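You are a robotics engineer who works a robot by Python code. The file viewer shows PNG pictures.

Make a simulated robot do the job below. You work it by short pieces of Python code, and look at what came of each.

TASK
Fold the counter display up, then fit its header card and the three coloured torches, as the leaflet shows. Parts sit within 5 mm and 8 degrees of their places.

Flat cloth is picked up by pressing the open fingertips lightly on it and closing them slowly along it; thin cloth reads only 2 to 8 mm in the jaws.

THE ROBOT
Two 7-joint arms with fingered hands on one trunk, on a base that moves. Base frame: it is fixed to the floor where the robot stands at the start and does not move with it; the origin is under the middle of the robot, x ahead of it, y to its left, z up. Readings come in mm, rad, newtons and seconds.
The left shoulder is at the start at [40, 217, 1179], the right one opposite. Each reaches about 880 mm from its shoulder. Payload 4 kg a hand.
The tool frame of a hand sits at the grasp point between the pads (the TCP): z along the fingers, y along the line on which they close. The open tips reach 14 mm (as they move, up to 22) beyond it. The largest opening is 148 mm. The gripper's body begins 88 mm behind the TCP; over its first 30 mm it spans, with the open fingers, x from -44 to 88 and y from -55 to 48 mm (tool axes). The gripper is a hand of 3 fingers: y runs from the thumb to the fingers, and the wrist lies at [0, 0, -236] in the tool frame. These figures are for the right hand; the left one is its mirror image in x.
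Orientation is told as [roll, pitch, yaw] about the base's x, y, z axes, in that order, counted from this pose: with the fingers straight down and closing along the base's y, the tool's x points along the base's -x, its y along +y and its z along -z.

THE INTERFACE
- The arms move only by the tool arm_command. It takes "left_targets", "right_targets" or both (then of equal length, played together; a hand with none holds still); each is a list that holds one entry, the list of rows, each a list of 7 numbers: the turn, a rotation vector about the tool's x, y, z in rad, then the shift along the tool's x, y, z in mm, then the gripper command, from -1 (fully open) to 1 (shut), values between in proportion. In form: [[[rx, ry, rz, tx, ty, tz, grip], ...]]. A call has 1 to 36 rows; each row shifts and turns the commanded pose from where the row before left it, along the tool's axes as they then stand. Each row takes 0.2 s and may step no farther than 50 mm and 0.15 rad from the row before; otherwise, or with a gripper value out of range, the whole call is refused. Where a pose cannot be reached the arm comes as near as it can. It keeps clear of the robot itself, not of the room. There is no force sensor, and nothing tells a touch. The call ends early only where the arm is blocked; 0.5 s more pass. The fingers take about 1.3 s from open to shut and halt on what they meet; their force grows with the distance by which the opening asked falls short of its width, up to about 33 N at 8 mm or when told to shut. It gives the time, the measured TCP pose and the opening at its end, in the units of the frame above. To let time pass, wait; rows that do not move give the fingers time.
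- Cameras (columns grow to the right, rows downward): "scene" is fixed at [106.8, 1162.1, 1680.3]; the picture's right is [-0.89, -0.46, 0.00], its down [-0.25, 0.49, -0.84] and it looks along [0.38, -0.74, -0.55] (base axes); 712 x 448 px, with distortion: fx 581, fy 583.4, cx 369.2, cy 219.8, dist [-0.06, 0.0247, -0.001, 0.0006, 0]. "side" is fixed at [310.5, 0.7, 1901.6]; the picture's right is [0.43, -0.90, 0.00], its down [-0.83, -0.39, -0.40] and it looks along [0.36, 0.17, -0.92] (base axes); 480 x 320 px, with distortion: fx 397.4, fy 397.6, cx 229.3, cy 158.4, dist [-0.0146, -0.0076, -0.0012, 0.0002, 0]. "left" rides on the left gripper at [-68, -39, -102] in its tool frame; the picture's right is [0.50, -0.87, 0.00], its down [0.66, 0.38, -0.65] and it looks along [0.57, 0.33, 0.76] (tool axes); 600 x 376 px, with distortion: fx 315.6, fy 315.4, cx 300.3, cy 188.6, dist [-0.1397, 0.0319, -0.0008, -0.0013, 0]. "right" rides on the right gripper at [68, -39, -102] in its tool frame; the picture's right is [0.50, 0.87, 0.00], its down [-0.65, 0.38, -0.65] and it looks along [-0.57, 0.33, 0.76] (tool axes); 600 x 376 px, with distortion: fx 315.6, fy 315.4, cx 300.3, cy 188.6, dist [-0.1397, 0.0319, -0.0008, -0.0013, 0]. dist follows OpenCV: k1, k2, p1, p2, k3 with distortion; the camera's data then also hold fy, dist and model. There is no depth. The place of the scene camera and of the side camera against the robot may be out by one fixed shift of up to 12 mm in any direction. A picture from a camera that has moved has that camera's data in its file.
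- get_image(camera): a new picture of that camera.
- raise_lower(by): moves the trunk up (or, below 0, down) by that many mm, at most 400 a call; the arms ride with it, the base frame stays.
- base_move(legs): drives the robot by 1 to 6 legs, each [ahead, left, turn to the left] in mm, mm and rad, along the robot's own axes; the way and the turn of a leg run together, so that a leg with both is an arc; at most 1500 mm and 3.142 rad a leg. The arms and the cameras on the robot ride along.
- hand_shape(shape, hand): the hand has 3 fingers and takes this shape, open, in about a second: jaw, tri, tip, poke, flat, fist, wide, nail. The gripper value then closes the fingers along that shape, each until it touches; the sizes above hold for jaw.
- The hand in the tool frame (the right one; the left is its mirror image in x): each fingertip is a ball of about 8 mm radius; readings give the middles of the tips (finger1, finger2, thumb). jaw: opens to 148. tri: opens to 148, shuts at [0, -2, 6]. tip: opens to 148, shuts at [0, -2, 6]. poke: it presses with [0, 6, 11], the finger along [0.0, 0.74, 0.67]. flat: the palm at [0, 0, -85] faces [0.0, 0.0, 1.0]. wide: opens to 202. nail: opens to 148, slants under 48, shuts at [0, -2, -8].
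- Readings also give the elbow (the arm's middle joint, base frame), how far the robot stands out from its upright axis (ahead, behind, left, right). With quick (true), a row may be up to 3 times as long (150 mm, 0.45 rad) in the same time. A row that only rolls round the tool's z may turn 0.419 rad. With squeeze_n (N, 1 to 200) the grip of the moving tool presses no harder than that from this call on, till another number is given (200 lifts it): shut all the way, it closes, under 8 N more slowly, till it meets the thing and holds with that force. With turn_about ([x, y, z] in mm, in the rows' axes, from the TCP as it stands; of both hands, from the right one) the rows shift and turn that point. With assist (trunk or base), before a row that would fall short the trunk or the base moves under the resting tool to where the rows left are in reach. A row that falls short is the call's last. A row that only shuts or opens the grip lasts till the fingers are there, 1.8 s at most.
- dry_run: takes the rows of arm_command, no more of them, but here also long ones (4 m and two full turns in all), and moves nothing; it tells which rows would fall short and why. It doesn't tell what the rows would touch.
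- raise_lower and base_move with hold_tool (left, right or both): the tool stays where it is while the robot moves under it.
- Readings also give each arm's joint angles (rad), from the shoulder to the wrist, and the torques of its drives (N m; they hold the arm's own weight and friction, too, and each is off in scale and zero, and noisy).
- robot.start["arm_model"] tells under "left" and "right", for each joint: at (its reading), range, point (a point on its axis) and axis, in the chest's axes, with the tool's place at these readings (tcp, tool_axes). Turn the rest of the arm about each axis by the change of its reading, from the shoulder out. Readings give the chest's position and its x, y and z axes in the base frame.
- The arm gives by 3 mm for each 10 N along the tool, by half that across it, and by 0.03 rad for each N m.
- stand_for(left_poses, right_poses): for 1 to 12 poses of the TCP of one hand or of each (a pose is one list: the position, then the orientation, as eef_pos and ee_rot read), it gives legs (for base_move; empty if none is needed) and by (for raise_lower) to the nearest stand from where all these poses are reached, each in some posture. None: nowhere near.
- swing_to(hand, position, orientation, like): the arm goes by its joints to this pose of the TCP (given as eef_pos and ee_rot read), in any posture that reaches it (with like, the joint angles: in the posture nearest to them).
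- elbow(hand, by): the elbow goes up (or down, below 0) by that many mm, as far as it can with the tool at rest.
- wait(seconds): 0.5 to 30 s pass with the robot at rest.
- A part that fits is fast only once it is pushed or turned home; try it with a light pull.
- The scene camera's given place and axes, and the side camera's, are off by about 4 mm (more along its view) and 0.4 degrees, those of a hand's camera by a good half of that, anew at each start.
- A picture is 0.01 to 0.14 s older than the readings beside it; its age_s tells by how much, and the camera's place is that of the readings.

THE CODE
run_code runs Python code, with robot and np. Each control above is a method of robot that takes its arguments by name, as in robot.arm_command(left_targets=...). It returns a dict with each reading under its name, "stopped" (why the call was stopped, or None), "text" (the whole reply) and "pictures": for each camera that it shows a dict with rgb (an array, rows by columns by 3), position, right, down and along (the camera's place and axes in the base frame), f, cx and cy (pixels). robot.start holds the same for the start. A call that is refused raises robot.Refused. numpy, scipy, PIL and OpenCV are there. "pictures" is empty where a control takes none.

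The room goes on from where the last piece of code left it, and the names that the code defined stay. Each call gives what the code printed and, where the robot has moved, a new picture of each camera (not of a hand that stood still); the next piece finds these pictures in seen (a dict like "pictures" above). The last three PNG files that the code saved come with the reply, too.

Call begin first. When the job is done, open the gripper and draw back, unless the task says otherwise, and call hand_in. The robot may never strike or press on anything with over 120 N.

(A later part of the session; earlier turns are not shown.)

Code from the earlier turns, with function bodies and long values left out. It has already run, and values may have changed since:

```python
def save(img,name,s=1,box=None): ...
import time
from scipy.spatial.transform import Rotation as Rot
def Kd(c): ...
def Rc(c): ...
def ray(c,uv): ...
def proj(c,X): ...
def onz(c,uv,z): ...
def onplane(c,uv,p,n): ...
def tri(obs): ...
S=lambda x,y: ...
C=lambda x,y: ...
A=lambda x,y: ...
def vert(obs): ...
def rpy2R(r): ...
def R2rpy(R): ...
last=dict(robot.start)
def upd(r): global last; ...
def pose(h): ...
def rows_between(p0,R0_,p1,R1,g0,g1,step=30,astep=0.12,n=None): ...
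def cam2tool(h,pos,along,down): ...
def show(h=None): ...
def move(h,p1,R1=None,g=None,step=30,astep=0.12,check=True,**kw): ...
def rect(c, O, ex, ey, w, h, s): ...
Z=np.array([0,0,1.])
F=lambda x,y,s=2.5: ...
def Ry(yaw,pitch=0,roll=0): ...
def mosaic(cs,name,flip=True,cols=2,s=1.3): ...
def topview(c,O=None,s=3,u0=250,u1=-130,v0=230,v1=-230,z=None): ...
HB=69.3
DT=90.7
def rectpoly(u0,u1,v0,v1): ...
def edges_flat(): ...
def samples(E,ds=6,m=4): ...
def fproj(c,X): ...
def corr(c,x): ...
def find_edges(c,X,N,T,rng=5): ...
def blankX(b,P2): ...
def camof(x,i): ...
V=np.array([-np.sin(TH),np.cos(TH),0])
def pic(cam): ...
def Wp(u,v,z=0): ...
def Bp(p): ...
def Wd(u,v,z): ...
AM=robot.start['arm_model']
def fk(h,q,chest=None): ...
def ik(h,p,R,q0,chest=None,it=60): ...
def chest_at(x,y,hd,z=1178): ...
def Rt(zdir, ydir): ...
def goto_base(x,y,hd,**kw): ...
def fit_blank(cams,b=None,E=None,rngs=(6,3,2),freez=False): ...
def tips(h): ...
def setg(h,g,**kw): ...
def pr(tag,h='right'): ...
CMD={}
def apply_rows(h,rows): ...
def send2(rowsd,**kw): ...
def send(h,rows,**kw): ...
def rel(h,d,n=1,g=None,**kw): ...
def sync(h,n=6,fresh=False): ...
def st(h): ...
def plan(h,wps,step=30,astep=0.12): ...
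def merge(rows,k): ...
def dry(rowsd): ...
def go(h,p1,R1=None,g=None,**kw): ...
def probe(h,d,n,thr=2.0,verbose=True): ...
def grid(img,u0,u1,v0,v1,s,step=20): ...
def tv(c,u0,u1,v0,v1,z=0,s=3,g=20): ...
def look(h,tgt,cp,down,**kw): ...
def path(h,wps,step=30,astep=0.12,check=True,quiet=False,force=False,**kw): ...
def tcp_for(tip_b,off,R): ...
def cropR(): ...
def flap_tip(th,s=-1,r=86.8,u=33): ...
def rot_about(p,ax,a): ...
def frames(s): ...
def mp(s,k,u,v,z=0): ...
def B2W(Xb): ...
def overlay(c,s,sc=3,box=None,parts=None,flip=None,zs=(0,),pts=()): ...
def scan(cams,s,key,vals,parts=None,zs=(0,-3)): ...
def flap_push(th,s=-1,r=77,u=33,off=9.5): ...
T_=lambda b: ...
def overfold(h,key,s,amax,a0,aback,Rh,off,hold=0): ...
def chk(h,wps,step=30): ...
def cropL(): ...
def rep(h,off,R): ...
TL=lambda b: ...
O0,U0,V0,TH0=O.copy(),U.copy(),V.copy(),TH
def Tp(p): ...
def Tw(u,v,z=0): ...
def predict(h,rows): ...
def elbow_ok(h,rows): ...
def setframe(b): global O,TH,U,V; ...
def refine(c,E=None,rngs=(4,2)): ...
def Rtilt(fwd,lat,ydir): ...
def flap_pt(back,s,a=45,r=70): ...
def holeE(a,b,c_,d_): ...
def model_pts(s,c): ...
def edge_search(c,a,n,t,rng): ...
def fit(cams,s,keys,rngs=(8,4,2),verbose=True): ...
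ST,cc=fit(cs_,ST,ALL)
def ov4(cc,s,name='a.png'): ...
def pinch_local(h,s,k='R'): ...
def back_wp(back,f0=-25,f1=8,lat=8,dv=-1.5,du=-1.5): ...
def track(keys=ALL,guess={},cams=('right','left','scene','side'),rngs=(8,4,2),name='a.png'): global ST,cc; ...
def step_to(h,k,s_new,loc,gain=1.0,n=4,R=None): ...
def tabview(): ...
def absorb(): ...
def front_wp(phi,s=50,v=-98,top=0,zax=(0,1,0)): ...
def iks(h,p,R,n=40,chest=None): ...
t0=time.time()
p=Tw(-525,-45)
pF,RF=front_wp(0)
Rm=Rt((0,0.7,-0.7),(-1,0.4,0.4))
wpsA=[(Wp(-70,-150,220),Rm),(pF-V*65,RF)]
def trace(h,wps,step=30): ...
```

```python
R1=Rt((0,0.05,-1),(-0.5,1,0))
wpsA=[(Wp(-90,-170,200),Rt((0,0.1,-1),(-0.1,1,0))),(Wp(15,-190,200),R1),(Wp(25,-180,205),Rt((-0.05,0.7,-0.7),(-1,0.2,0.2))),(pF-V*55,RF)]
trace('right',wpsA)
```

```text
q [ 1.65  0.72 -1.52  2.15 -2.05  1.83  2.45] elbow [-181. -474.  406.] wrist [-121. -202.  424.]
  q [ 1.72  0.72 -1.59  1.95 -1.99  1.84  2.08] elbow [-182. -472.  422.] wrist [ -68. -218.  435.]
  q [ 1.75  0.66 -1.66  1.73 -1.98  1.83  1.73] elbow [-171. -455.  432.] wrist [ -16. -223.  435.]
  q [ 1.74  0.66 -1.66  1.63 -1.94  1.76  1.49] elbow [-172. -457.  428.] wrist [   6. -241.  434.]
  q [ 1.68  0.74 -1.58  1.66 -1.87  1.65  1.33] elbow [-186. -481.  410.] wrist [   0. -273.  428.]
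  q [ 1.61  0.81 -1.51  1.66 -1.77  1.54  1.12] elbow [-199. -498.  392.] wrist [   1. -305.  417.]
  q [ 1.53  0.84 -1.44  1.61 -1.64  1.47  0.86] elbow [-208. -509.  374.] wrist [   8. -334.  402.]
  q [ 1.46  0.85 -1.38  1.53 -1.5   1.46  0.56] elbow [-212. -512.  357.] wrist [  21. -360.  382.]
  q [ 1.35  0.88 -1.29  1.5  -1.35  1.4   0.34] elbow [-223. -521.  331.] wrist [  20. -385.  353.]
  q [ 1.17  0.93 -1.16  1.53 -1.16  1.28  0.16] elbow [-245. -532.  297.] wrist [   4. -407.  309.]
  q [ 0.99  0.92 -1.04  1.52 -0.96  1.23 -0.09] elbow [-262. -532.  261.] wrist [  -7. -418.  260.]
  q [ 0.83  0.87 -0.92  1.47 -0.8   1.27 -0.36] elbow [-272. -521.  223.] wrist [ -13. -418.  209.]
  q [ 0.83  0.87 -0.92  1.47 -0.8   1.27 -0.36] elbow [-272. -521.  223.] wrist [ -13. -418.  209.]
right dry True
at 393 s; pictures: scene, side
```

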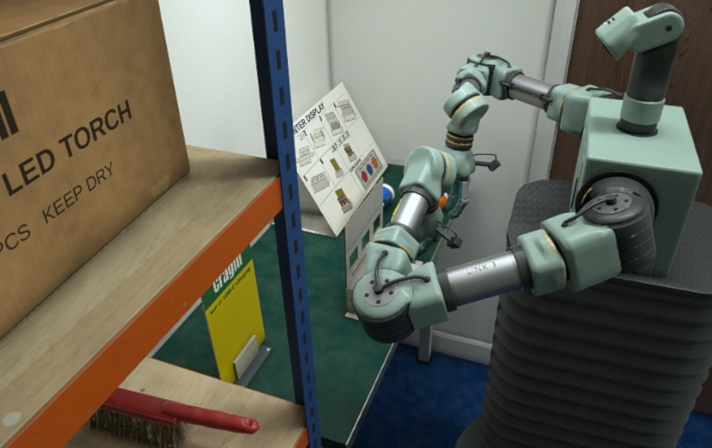

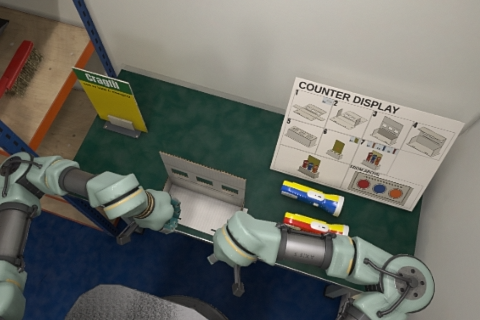

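```python
for w in wpsA:
    path('right',[w]);print(Tp(last['right_elbow']).round())
RhL=Rtilt(22,-33,(0,-1,0))
go('left',Wp(-115,0,110),RhL);go('left',Wp(-86,-20,30),RhL,step=20);print(tips('left'),Tp(last['left_elbow']))
probe('left',(0,0,-2.5),9,6)
track(['du','dv','yaw','back','top','front'])
```

```text
right at [ -91.8 -172.6  199.4] err [-1.8 -2.6 -0.6] ang 0.006 open 29.7 elbow [-182. -464.  413.] q [1.7, 0.8, -1.5, 2.1, -2.0, 1.9, 2.3]
[-191. -483.  413.]
right at [  13.9 -191.2  200.1] err [-1.1 -1.2  0.1] ang 0.004 open 29.7 elbow [-160. -428.  435.] q [1.8, 0.6, -1.7, 1.6, -2.0, 1.8, 1.6]
[-169. -448.  435.]
right at [  25.7 -181.1  204.4] err [ 0.7 -1.1 -0.6] ang 0.004 open 29.7 elbow [-200. -493.  346.] q [1.4, 0.9, -1.3, 1.5, -1.5, 1.5, 0.4]
[-210. -513.  346.]
right at [  -3.8 -160.   208. ] err [ 1.  -1.  -0.5] ang 0.003 open 29.7 elbow [-271. -505.  221.] q [0.8, 0.9, -0.9, 1.5, -0.8, 1.3, -0.3]
[-282. -523.  221.]
left at [-114.4   -1.   110.5] err [ 0.6 -1.   0.5] ang 0.003 open 0.0 elbow [-248.  382.  188.] q [0.9, 0.6, -1.0, 2.3, -2.7, 1.7, 2.4]
left at [-85.2 -21.   31.3] err [ 0.8 -1.   1.3] ang 0.002 open 0.0 elbow [-269.  358.  142.] q [0.7, 0.5, -1.1, 2.1, -2.8, 1.5, 2.3]
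[[-88.45 -27.24  25.82]
 [-79.82 -25.57  30.09]
 [-82.42 -19.65  25.02]] [-263.6   339.32  142.1 ]
1 cmd [-86.  -20.   27.5] meas [-85.3 -19.7  28.7] e 1.2 tipz [6.6 5.1 5. ] [11.94, 0.96, 4.71, 4.33]
2 cmd [-86. -20.  25.] meas [-86.9 -19.2  26.3] e 1.3 tipz [6.6 5.1 5. ] [11.19, 1.07, 4.75, 4.12]
3 cmd [-86.  -20.   22.5] meas [-84.1 -19.5  23.6] e 1.1 tipz [6.6 5.1 5. ] [12.69, 2.11, 4.7, 4.15]
4 cmd [-86. -20.  20.] meas [-85.1 -19.   22.2] e 2.2 tipz [6.6 5.1 5. ] [12.24, 0.98, 4.83, 3.81]
5 cmd [-86.  -20.   17.5] meas [-84.9 -19.5  19.6] e 2.1 tipz [6.6 5.1 5. ] [11.97, 1.37, 4.95, 4.24]
6 cmd [-86. -20.  15.] meas [-86.8 -20.5  16.6] e 1.6 tipz [6.6 5.1 5. ] [11.54, 1.2, 4.83, 3.85]
7 cmd [-86.  -20.   12.5] meas [-86.5 -19.4  15.7] e 3.2 tipz [6.6 5.1 4.2] [10.45, 2.35, 3.79, 2.57]
8 cmd [-86. -20.  10.] meas [-86.4 -19.3  15.4] e 5.4 tipz [6.6 5.1 4.2] [9.29, 3.34, 2.78, 1.54]
9 cmd [-86.  -20.    7.5] meas [-86.4 -20.8  14.9] e 7.4 tipz [6.4 5.9 4.5] [8.15, 2.19, 2.09, 0.43]
{'du': 0.1, 'dv': 0.1, 'yaw': 0.0, 'back': 89.1, 'top': 2.5, 'front': -2.4}
{'right': ['top:2/2', 'front:25/27'], 'left': ['base:60/60', 'top:7/8', 'R:0/2'], 'scene': ['base:66/66', 'top:142/143', 'front:36/36', 'R:14/14'], 'side': ['base:65/65', 'top:167/167', 'front:91/91', 'L:31/32']}
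at 409 s; pictures: scene, right, left, side, a.png
```

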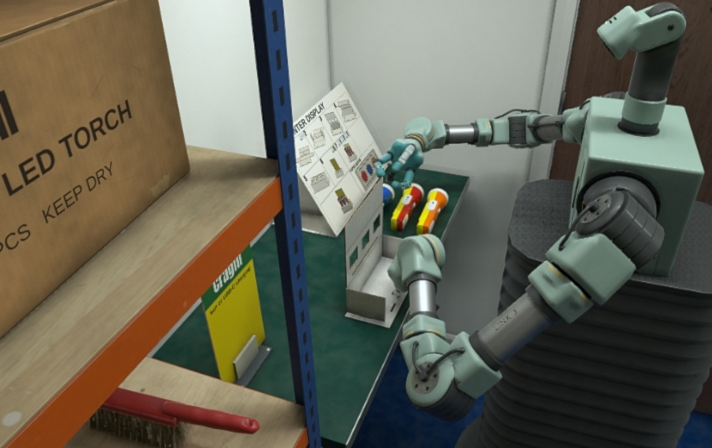

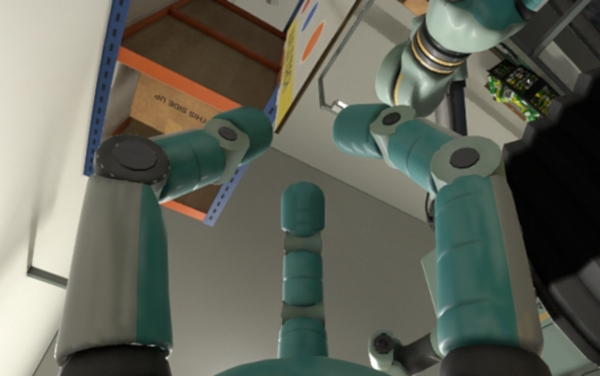

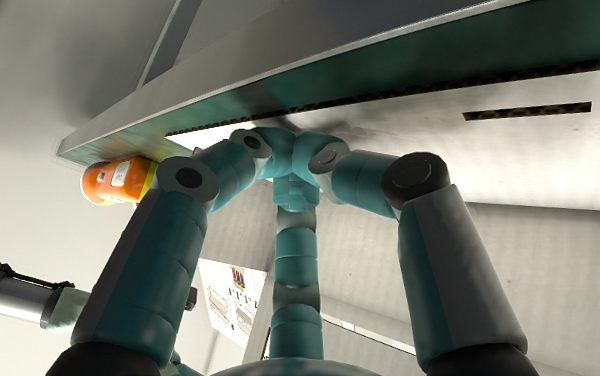

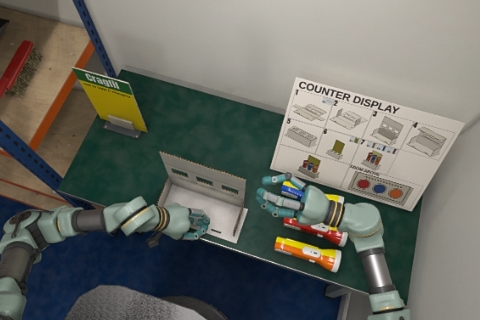

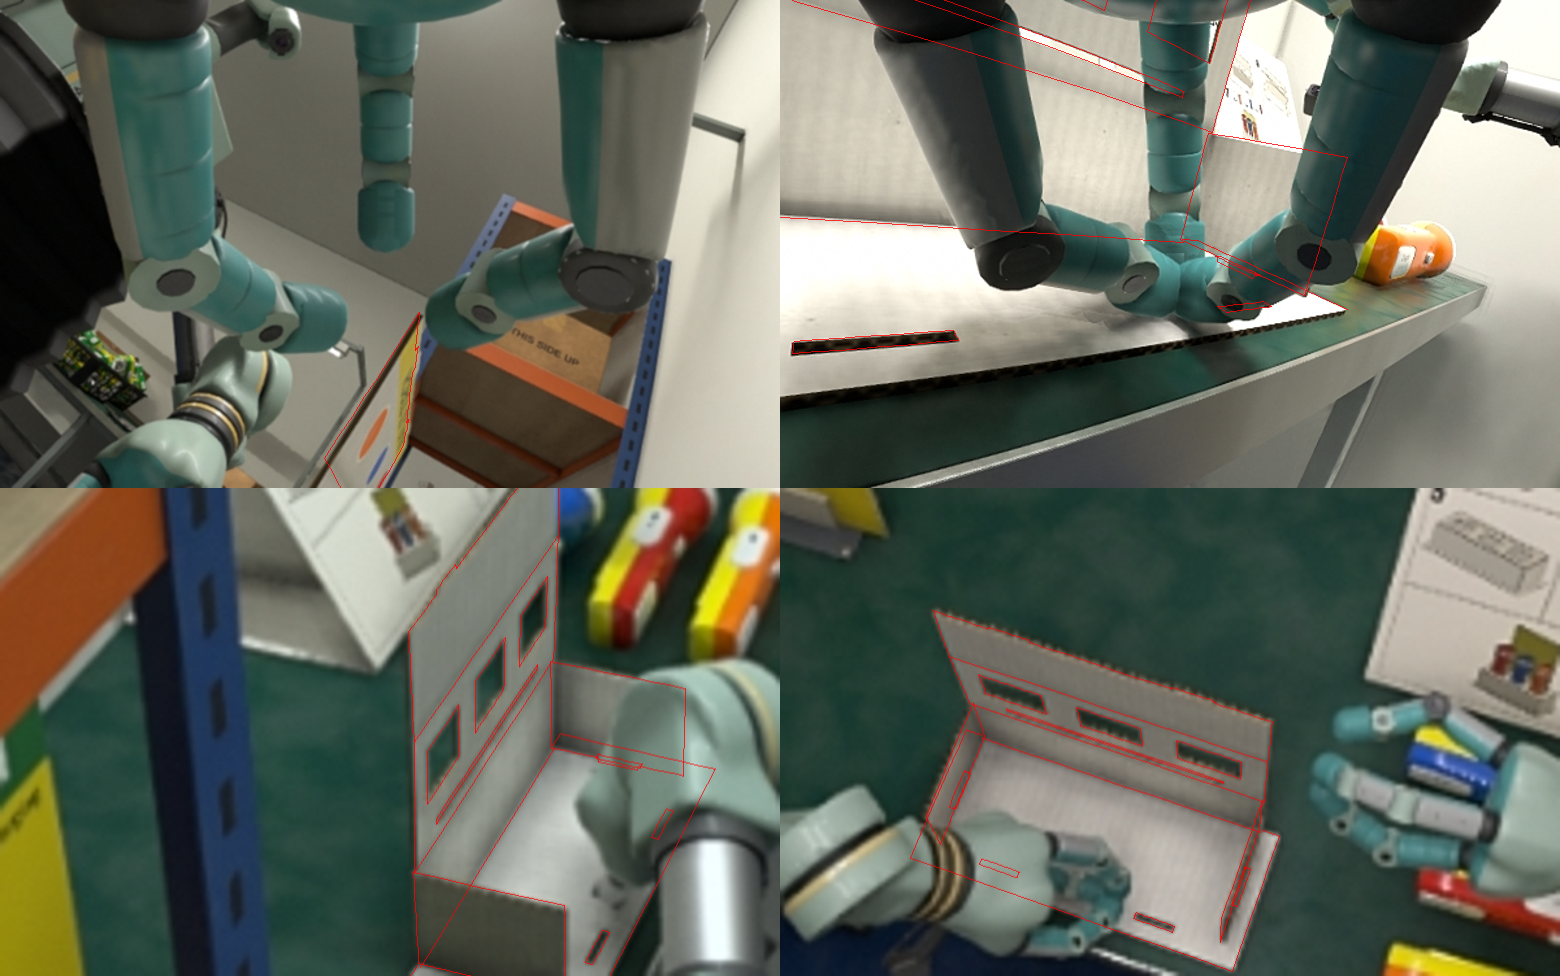

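```python
ST.update(back=90.2,top=0.5,front=-1)
setg('right',0.45);pF,RF=front_wp(0);go('right',pF,RF,step=12)
setg('right',0.75);setg('right',1,squeeze_n=25);print(last['right_fingertips'],pinch_local('right',ST,'front'))
K3=['du','dv','yaw','top','front']
for a0,a1 in[(0,20),(20,45)]:
    path('right',[front_wp(t) for t in np.linspace(a0,a1,8)[1:]]);print(last['right_fingertips'],last['right_joint torques'])
    track(K3,guess=dict(front=a1-8,top=3),rngs=(16,8,4,2));print(pinch_local('right',ST,'front'))
```

```text
right at [  -6.6 -102.5  209.4] err [-1.9  1.4  0.9] ang 0.005 open 40.1 elbow [-250. -482.  205.] q [0.8, 0.8, -0.9, 1.6, -0.9, 1.1, -0.2]
[[4.7, 3.5, 5.5], [-4.8, 4.0, 5.5], [0.2, -9.1, 5.3]] [210.5  -96.72   1.38]
right at [ -24.7 -102.7  204.9] err [-3.2  1.2  0.8] ang 0.006 open 2.5 elbow [-268. -484.  198.] q [0.8, 0.8, -0.8, 1.6, -0.9, 1.1, -0.5]
[[3.8, 3.4, 5.1], [-6.2, 3.3, 4.9], [0.2, -9.1, 5.3]] [13.1, 7.53, 4.31, 1.25, 0.08, -0.06, -0.05]
{'du': 0.8, 'dv': 0.0, 'yaw': -0.1, 'top': 7.3, 'front': 2.4}
{'right': ['top:20/20', 'front:21/28'], 'left': ['base:61/61', 'top:7/7', 'R:0/2'], 'scene': ['base:65/65', 'top:96/102', 'front:22/36', 'R:13/13'], 'side': ['base:64/64', 'top:92/95', 'front:61/61', 'L:31/32']}
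[209.76 -97.66   0.71]
right at [ -41.5 -102.2  196.9] err [-3.3  1.7  5.9] ang 0.008 open 2.5 elbow [-279. -484.  181.] q [0.7, 0.8, -0.8, 1.7, -1.0, 1.1, -0.9]
[[1.8, 5.1, 4.3], [-7.6, -0.3, 5.5], [-0.1, -9.7, 6.6]] [8.03, 8.19, 1.48, -1.01, -1.67, -0.83, -0.01]
{'du': 0.9, 'dv': -0.4, 'yaw': -0.3, 'top': 3.0, 'front': 44.9}
{'right': ['base:1/3', 'top:5/7', 'front:36/49'], 'left': ['base:60/60', 'top:0/1', 'R:0/2'], 'scene': ['base:65/65', 'top:13/33', 'front:11/22', 'R:13/13'], 'side': ['base:52/52', 'front:3/9', 'L:27/27']}
[214.42 -96.26  -9.39]
at 418 s; pictures: scene, right, side, a.png
```

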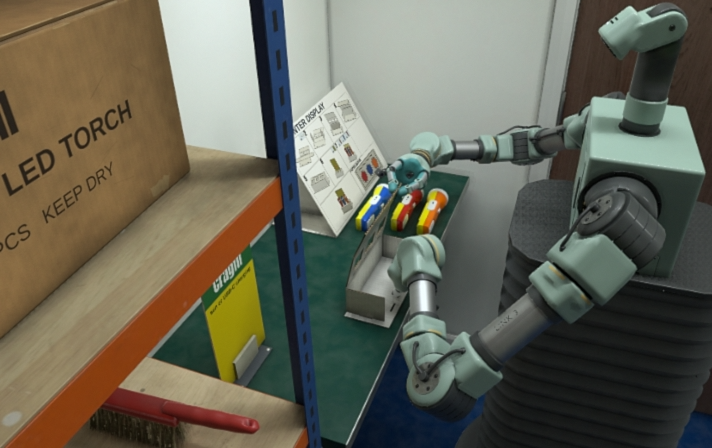

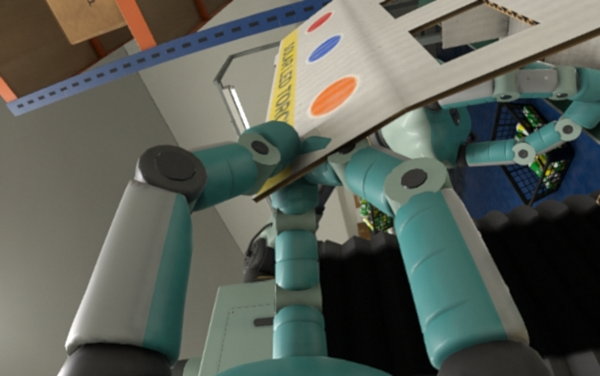

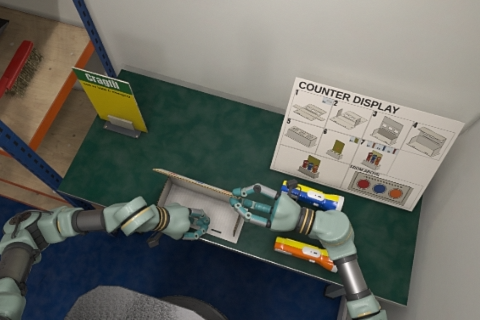

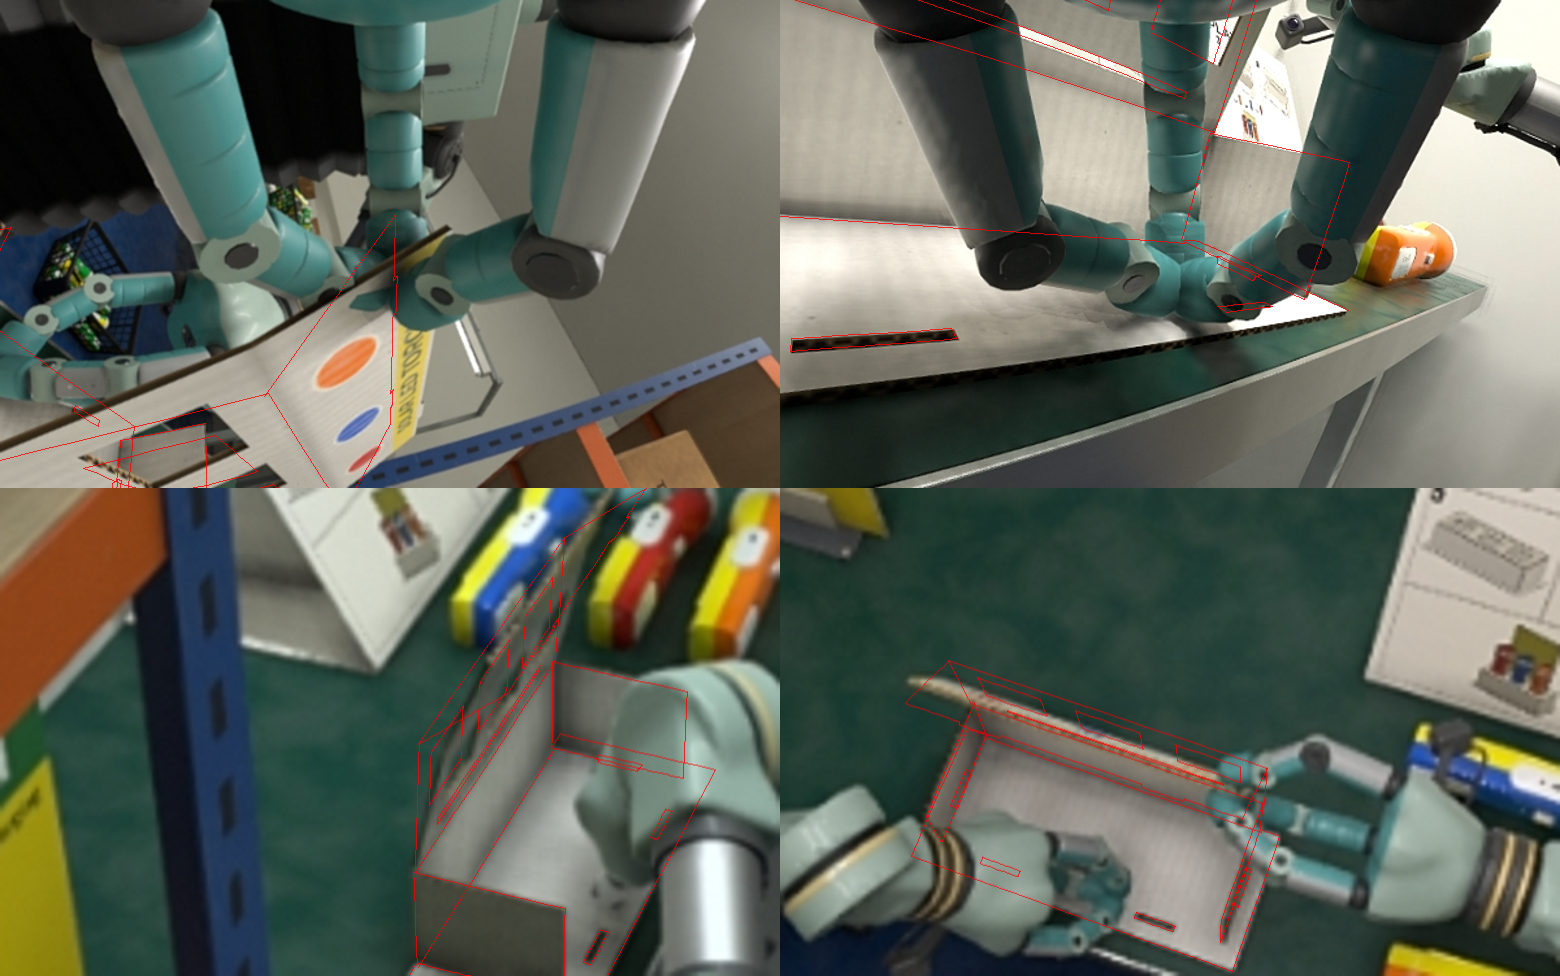

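```python
track(K3,guess=dict(front=8,top=13),rngs=(16,8,4,2));print(pinch_local('right',ST,'front'))
Fi=np.linalg.inv(frames(ST)['front'])
print([(Fi@np.r_[t,1])[:3].round(1) for t in tips('right')])
save(cc[0]['rgb'],'b.png',6,(200,70,420,250))
```

```text
{'du': 1.0, 'dv': -0.7, 'yaw': -0.3, 'top': 13.2, 'front': 9.8}
{'right': ['top:64/65', 'front:22/22'], 'left': ['base:60/60', 'top:5/5', 'R:0/2'], 'scene': ['base:65/65', 'top:63/69', 'R:13/13'], 'side': ['base:52/52', 'front:21/21', 'L:27/27']}
[208.59 -95.99  -1.18]
[array([202.2, -97.4,   5.7]), array([213. , -96.3,   4.2]), array([209.6, -95.1,  -7.3])]
at 418 s; pictures: a.png, b.png
```

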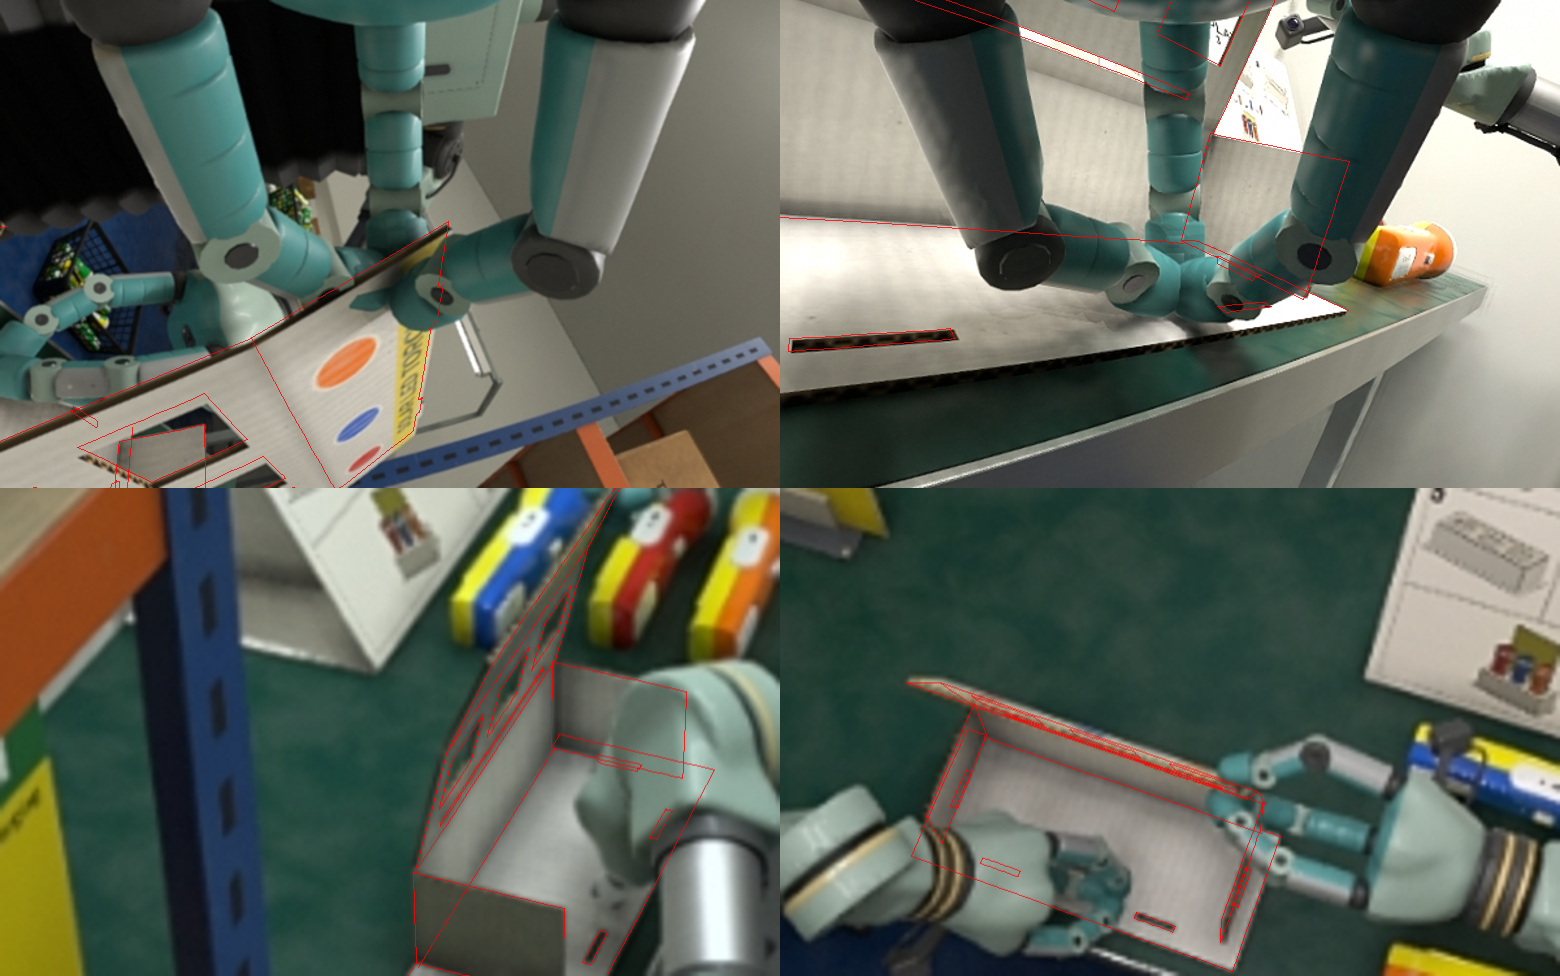

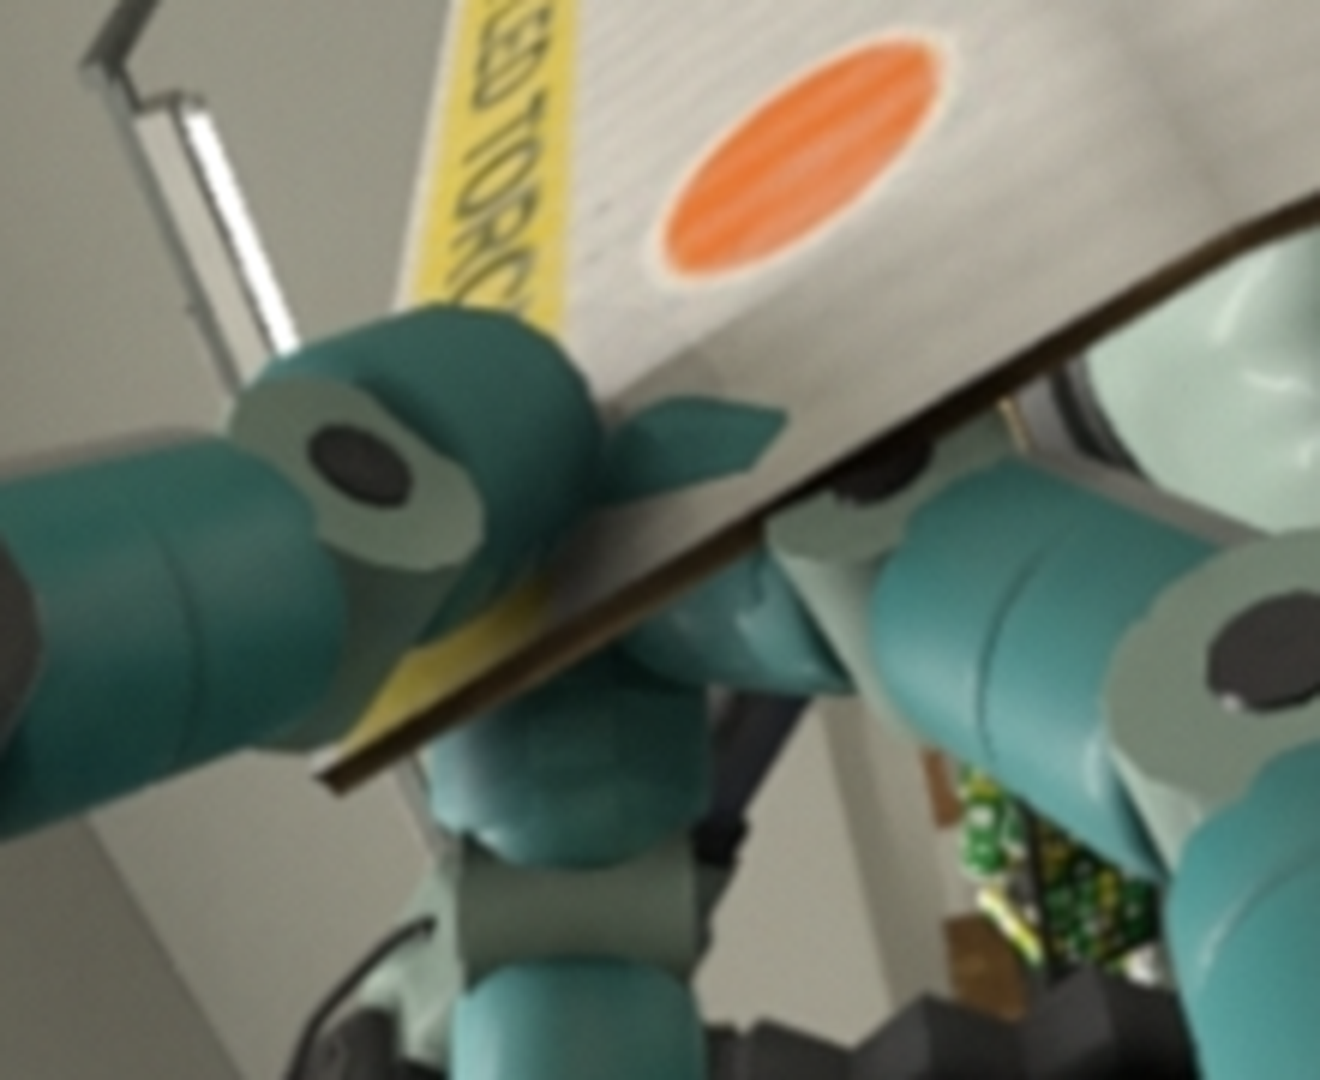

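```python
def front_wp2(phi,roll,s=49,v=-97):
    sx={**ST,'front':phi,'top':0,'back':90.3};R=front_wp(roll)[1]
    return (tcp_for(mp(sx,'front',HB+DT+s,v,-1.5),np.array([0,-3.,5.5]),R),R)
def guess_from_pinch(s=49):
    t=tips('right');m=(t[2]+(t[0]+t[1])/2)/2;T_=mp(ST,'top',HB,0,-1.5);d=np.array([m[0]-T_[0],m[2]-T_[2]]);r=np.linalg.norm(d)
    phi=np.arccos(np.clip((r*r-DT**2-s*s)/(2*DT*s),-1,1));al=np.arctan2(-d[0],d[1])-np.arctan2(s*np.sin(phi),DT+s*np.cos(phi))
    return dict(front=np.degrees(phi),top=np.degrees(al))
sL=48.6
for phi,roll in[(50,40),(56,45),(64,56)]:
    path('right',[front_wp2(phi,roll)],step=2.5);g=guess_from_pinch(sL);print(g,last['right_fingertips'],last['right_joint torques'])
    track(K3,guess=g,rngs=(20,10,5,2));pl=pinch_local('right',ST,'front');print(pl);sL=pl[0]-160
```

```text
right at [ -42.3 -102.7  196.2] err [-2.   0.3  8.3] ang 0.017 open 2.6 elbow [-283. -487.  181.] q [0.7, 0.8, -0.8, 1.7, -0.9, 1.1, -0.9]
{'front': np.float64(11.490683841805238), 'top': np.float64(13.233244444105171)} [[1.1, 3.2, 4.6], [-7.6, -0.3, 5.5], [-0.1, -9.7, 6.6]] [6.92, 8.33, -0.97, -1.39, -2.15, -1.19, 0.19]
{'du': 0.9, 'dv': -0.6, 'yaw': -0.3, 'top': 14.2, 'front': 8.7}
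{'right': ['top:45/45', 'front:20/22'], 'left': ['base:60/60', 'top:4/4', 'R:0/2'], 'scene': ['base:65/65', 'top:62/70', 'R:13/13'], 'side': ['base:52/52', 'front:27/28', 'L:26/26']}
[208.02 -96.53  -2.54]
right at [ -46.2 -101.3  192.4] err [-2.8  1.6  8.8] ang 0.016 open 2.5 elbow [-282. -489.  177.] q [0.6, 0.8, -0.8, 1.7, -1.0, 1.1, -1.0]
{'front': np.float64(14.886408042895928), 'top': np.float64(14.093018157813551)} [[-0.8, 3.1, 3.5], [-9.2, -0.9, 4.4], [-0.3, -10.8, 5.5]] [6.07, 8.86, -1.14, -2.83, -2.54, -1.48, 0.06]
{'du': 1.0, 'dv': -0.4, 'yaw': -0.2, 'top': 16.6, 'front': 8.5}
{'right': ['top:58/59', 'front:23/24'], 'left': ['base:60/60', 'top:5/5', 'R:0/2'], 'scene': ['base:65/65', 'top:66/78', 'R:12/12'], 'side': ['base:49/51', 'front:48/49', 'L:25/25']}
[207.07 -96.38  -2.96]
right at [ -49.7 -103.3  186. ] err [-3.6 -0.5  8.7] ang 0.013 open 2.6 elbow [-288. -483.  168.] q [0.6, 0.8, -0.7, 1.7, -1.0, 1.1, -1.2]
{'front': np.float64(22.583498210455513), 'top': np.float64(14.400545806095128)} [[-4.9, 2.2, 0.4], [-11.8, -3.7, 5.1], [-0.3, -10.8, 5.5]] [5.0, 9.77, -0.28, -3.02, -2.86, -1.87, 0.17]
{'du': 0.9, 'dv': -0.9, 'yaw': -0.3, 'top': 18.8, 'front': 8.9}
{'right': ['base:7/7', 'top:94/95', 'front:29/31', 'R:13/15'], 'left': ['base:60/60', 'top:7/8', 'R:0/1'], 'scene': ['base:65/65', 'top:68/87', 'R:12/12'], 'side': ['base:50/53', 'front:35/53', 'L:25/25']}
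[204.82 -98.58  -1.57]
at 421 s; pictures: scene, right, side, a.png
```

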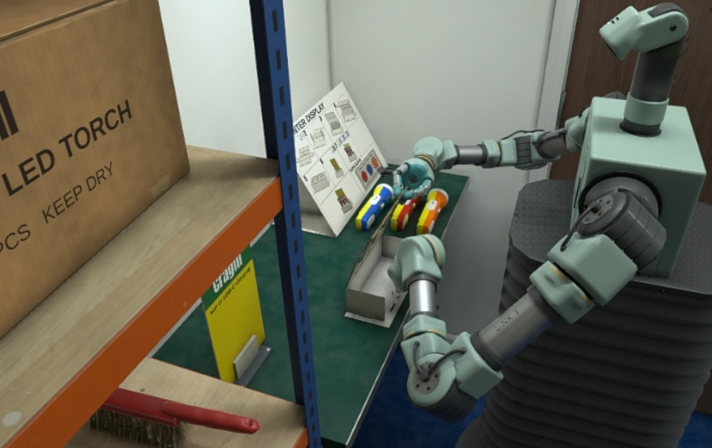

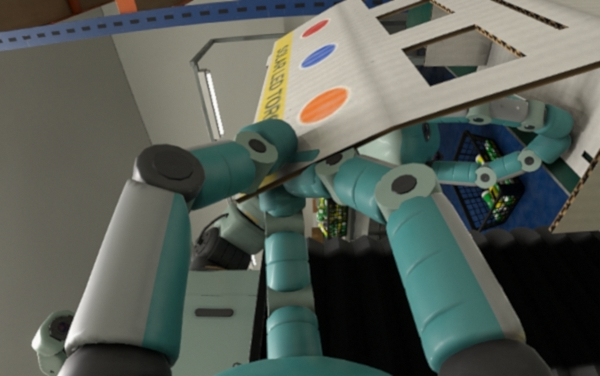

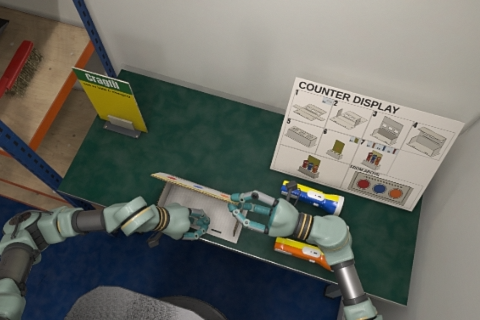

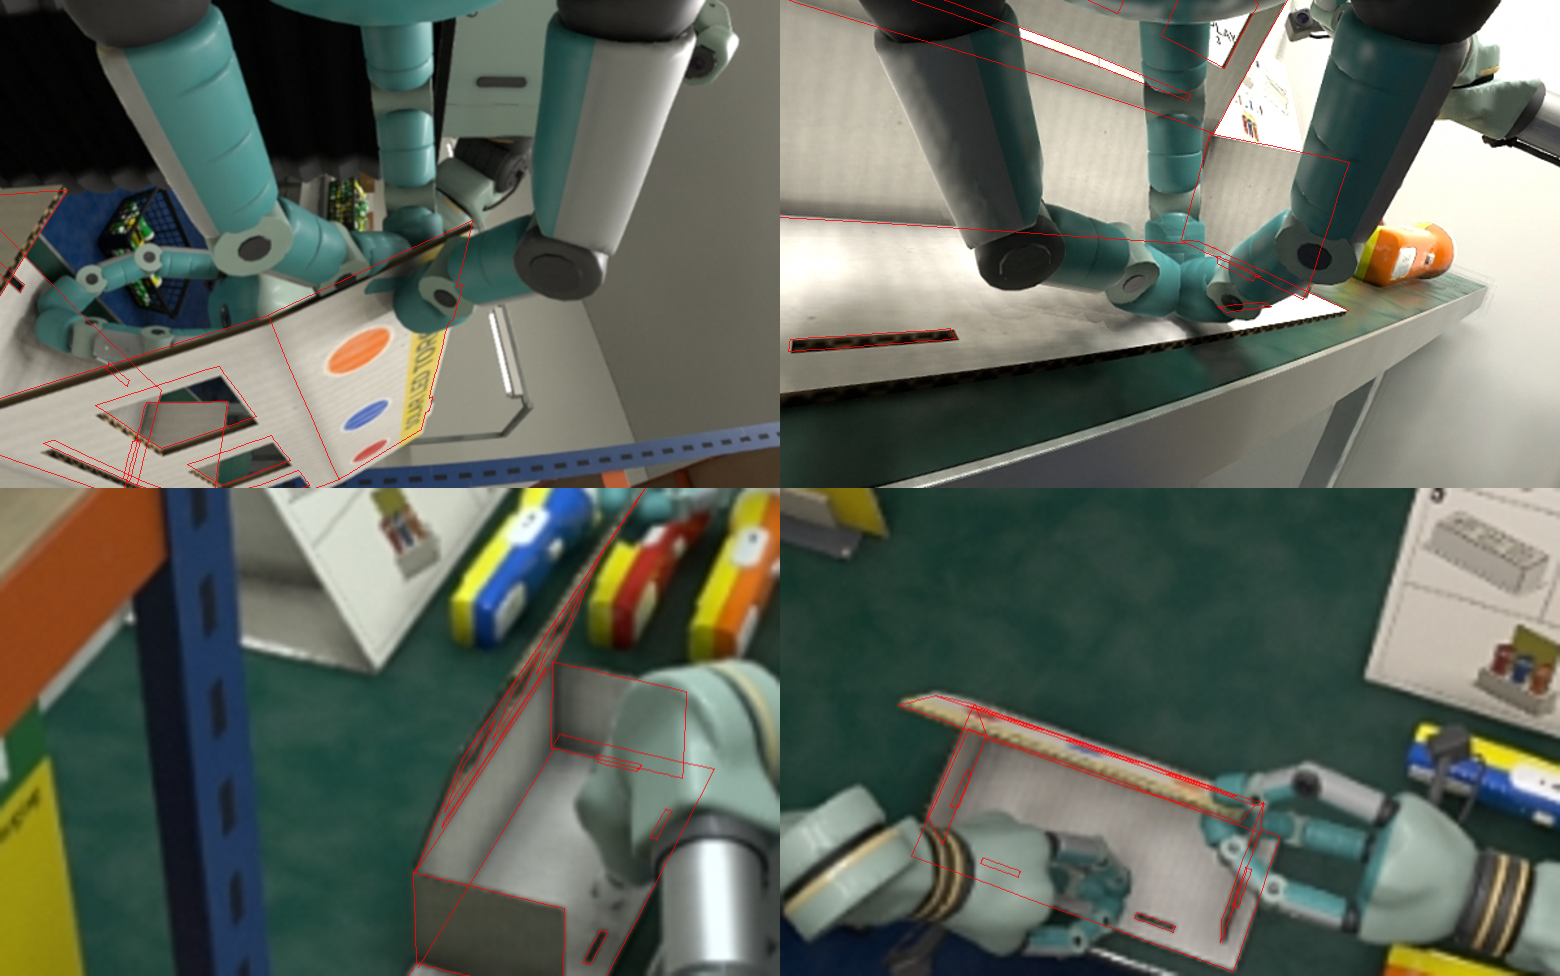

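```python
m=mp(ST,'front',160+45,-97,-1.5);R=front_wp(30)[1]
go('right',tcp_for(m,np.array([0,-3.,5.5]),R),R,step=3,astep=0.08);print(last['right_fingertips'],last['right_joint torques'])
setg('right',0.45,squeeze_n=200)
path('right',[front_wp2(14,12,s=48)],step=5)
track(K3,guess=dict(top=3,front=0),rngs=(16,8,4,2),name=None)
rel('right',(0,-55,0),n=4)
track(K3+['back'],rngs=(8,4,2))
```

```text
right at [ -53.4 -103.9  191.9] err [-0.5 -0.7  0. ] ang 0.015 open 2.5 elbow [-288. -495.  184.] q [0.6, 0.8, -0.8, 1.7, -0.9, 1.0, -0.7]
[[-4.6, 3.5, 0.4], [-11.1, -0.9, 6.2], [-0.3, -10.8, 5.5]] [11.99, 7.02, 3.83, 3.18, 0.65, 0.58, 0.29]
right at [ -16.6 -103.4  205.6] err [-1.4 -0.1  1.2] ang 0.002 open 40.1 elbow [-261. -482.  199.] q [0.8, 0.8, -0.9, 1.6, -0.9, 1.1, -0.4]
{'du': 1.1, 'dv': -0.4, 'yaw': -0.2, 'top': 7.7, 'front': -0.1}
{'right': ['top:7/7', 'front:8/10'], 'left': ['base:61/61', 'top:7/7', 'R:0/2'], 'scene': ['base:65/65', 'top:87/89', 'front:33/53', 'R:13/13'], 'side': ['base:65/65', 'top:94/96', 'front:63/63', 'L:31/31']}
{'du': 0.8, 'dv': -0.8, 'yaw': -0.2, 'top': 9.7, 'front': -1.1, 'back': 89.1}
{'right': ['top:5/5', 'front:19/25'], 'left': ['base:60/60', 'top:7/7', 'R:0/1'], 'scene': ['base:65/65', 'top:104/106', 'front:38/51', 'R:14/14'], 'side': ['base:66/66', 'top:128/128', 'front:89/89', 'L:32/33']}
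at 428 s; pictures: scene, right, side, a.png
```

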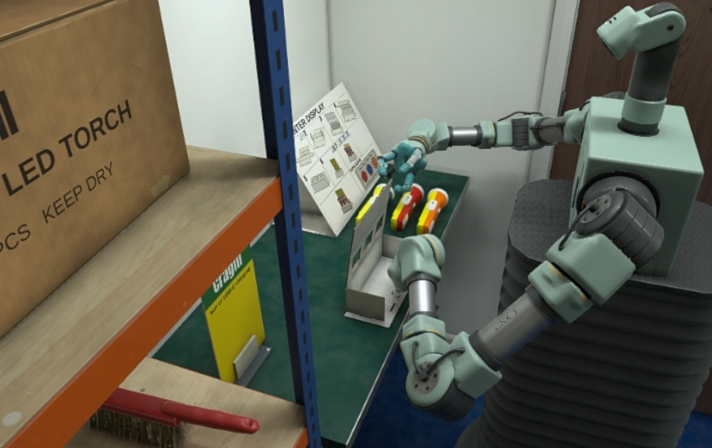

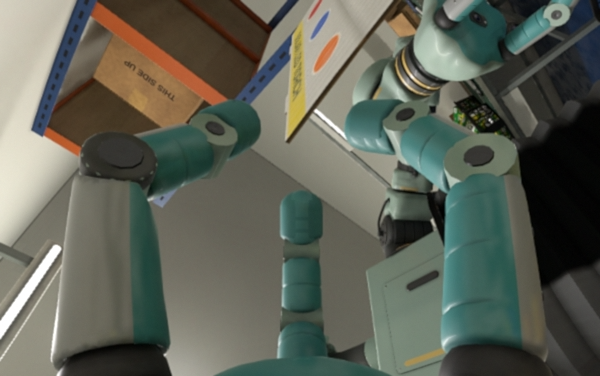

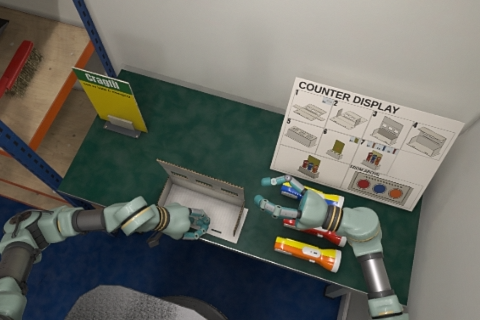

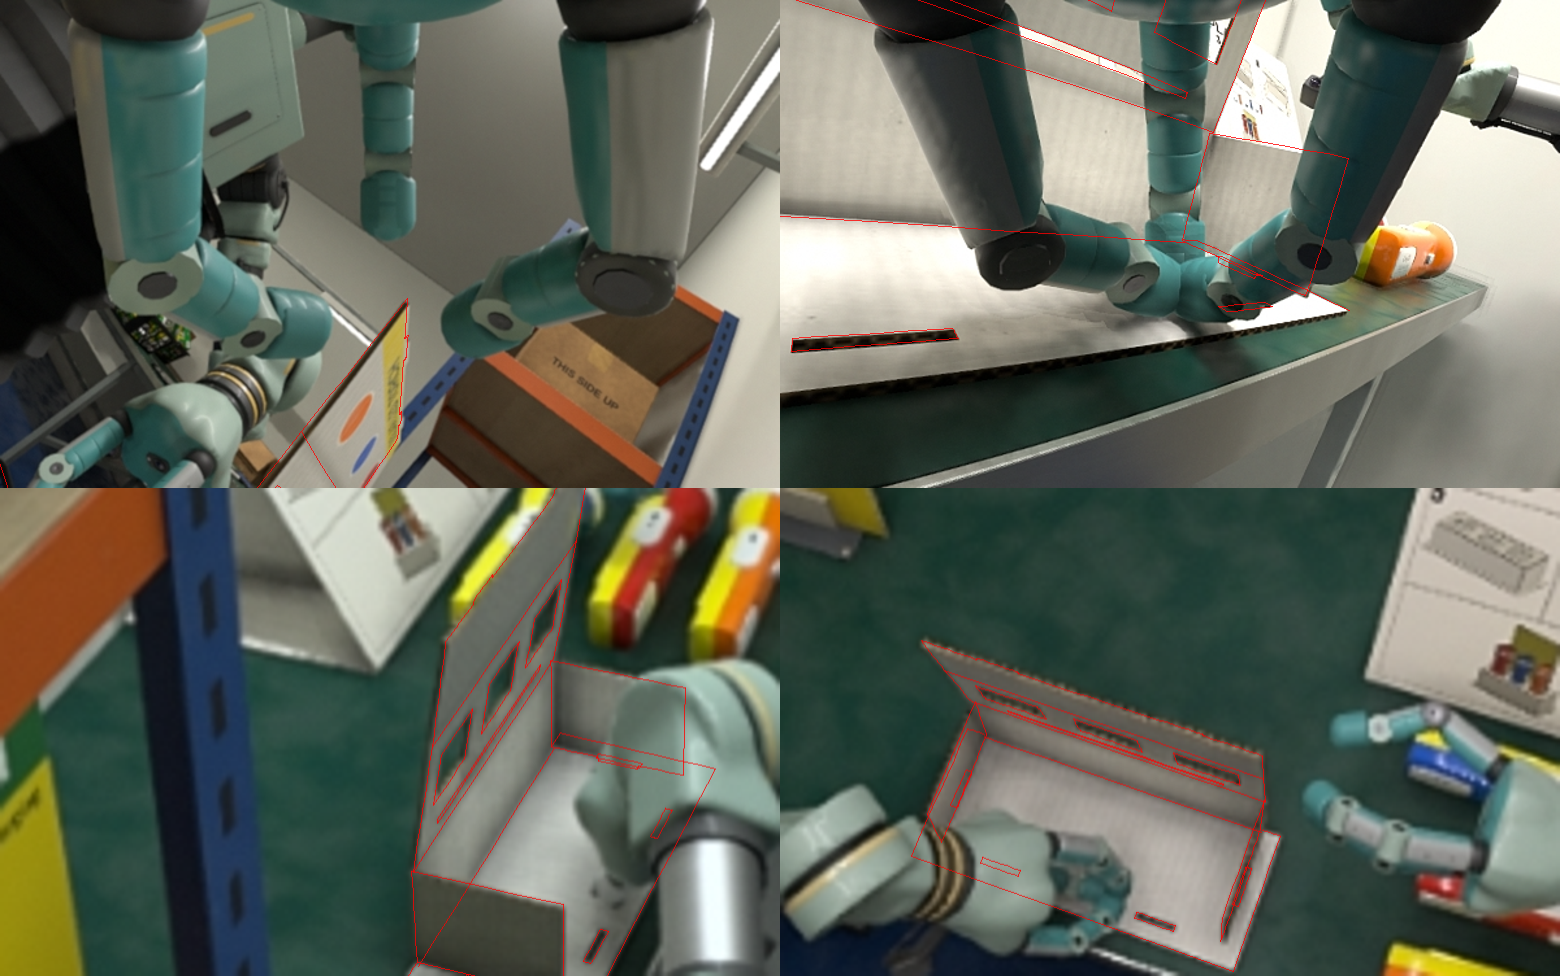

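```python
absorb();ST.update(back=90,top=8.3,front=-0.5)
def fork_wp(phi,top=7,gapA=0,gapB=0,v=-98,sa=14,sb=59):
    sx={**ST,'front':phi,'top':top}
    A=mp(sx,'top',HB+DT-sa,v,6+gapA);B=mp(sx,'front',HB+DT+sb,v,-9-gapB)
    d=B-A;Ln=np.linalg.norm(d);r=Ln/np.sqrt(3);d/=Ln
    nb=np.array([d[2],0,-d[0]])
    Cn=(A+B)/2+nb*r/2;y=(Cn-A)/r;R=Rt((0,1,0),y)
    return (tcp_for(Cn,np.array([0,0,6.]),R),R,float(1-2*(r-8)/148*2))
w0=fork_wp(0,8.3,7,9);print(Bp(w0[0]),w0[2])
Rmid=front_wp(-60)[1];pre=w0[0]-V*50
path('right',[(pre+Z*10,Rmid),(pre,w0[1])],astep=0.14);setg('right',w0[2]);setg('right',w0[2])
def tl(h='right'):
    Fi=np.linalg.inv(frames(ST)['front']);Ft=np.linalg.inv(frames(ST)['top']);t=tips(h)
    print('f1 in front',(Fi@np.r_[t[0],1])[:3].round(1),'f2',(Fi@np.r_[t[1],1])[:3].round(1),'thumb in top',(Ft@np.r_[t[2],1])[:3].round(1),last[h+'_fingertips'])
tl()
go('right',w0[0],w0[1],step=10);tl()
track(K3)
```

```text
frame: table coords [ -0.1 -24.1   0. ] yaw -1.32
[   6.79 -104.    174.15] -0.02133440154918742
right at [   5.5 -154.5  176. ] err [-1.3 -0.5  1.9] ang 0.005 open 40.1 elbow [-241. -502.  266.] q [1.1, 0.9, -1.4, 1.4, -0.4, 1.2, 1.7]
f1 in front [ 220.7 -148.3  -16.7] f2 [ 159.  -148.7  -64.3] thumb in top [ 148.7 -148.3   14.4] [[38.6, 22.7, 6.1], [-39.3, 22.7, 5.7], [0.5, -45.9, 6.1]]
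right at [   7.5 -103.8  172.2] err [ 0.7  0.2 -1.9] ang 0.003 open 75.0 elbow [-226. -483.  256.] q [1.1, 0.8, -1.4, 1.4, -0.4, 1.1, 1.7]
f1 in front [216.1 -97.6 -18.2] f2 [154.5 -98.1 -65.8] thumb in top [144.2 -97.7  12.9] [[38.6, 22.7, 6.1], [-39.3, 22.7, 5.7], [0.5, -45.9, 6.1]]
{'du': 0.4, 'dv': 0.2, 'yaw': -0.0, 'top': 7.6, 'front': 1.1}
{'right': ['top:101/105', 'front:49/50', 'L:10/11', 'R:2/4'], 'left': ['base:60/60', 'top:9/9', 'R:0/2'], 'scene': ['base:66/66', 'top:100/103', 'front:52/59', 'R:13/13'], 'side': ['base:60/62', 'top:107/107', 'front:88/88', 'L:31/32']}
at 435 s; pictures: scene, right, side, a.png
```

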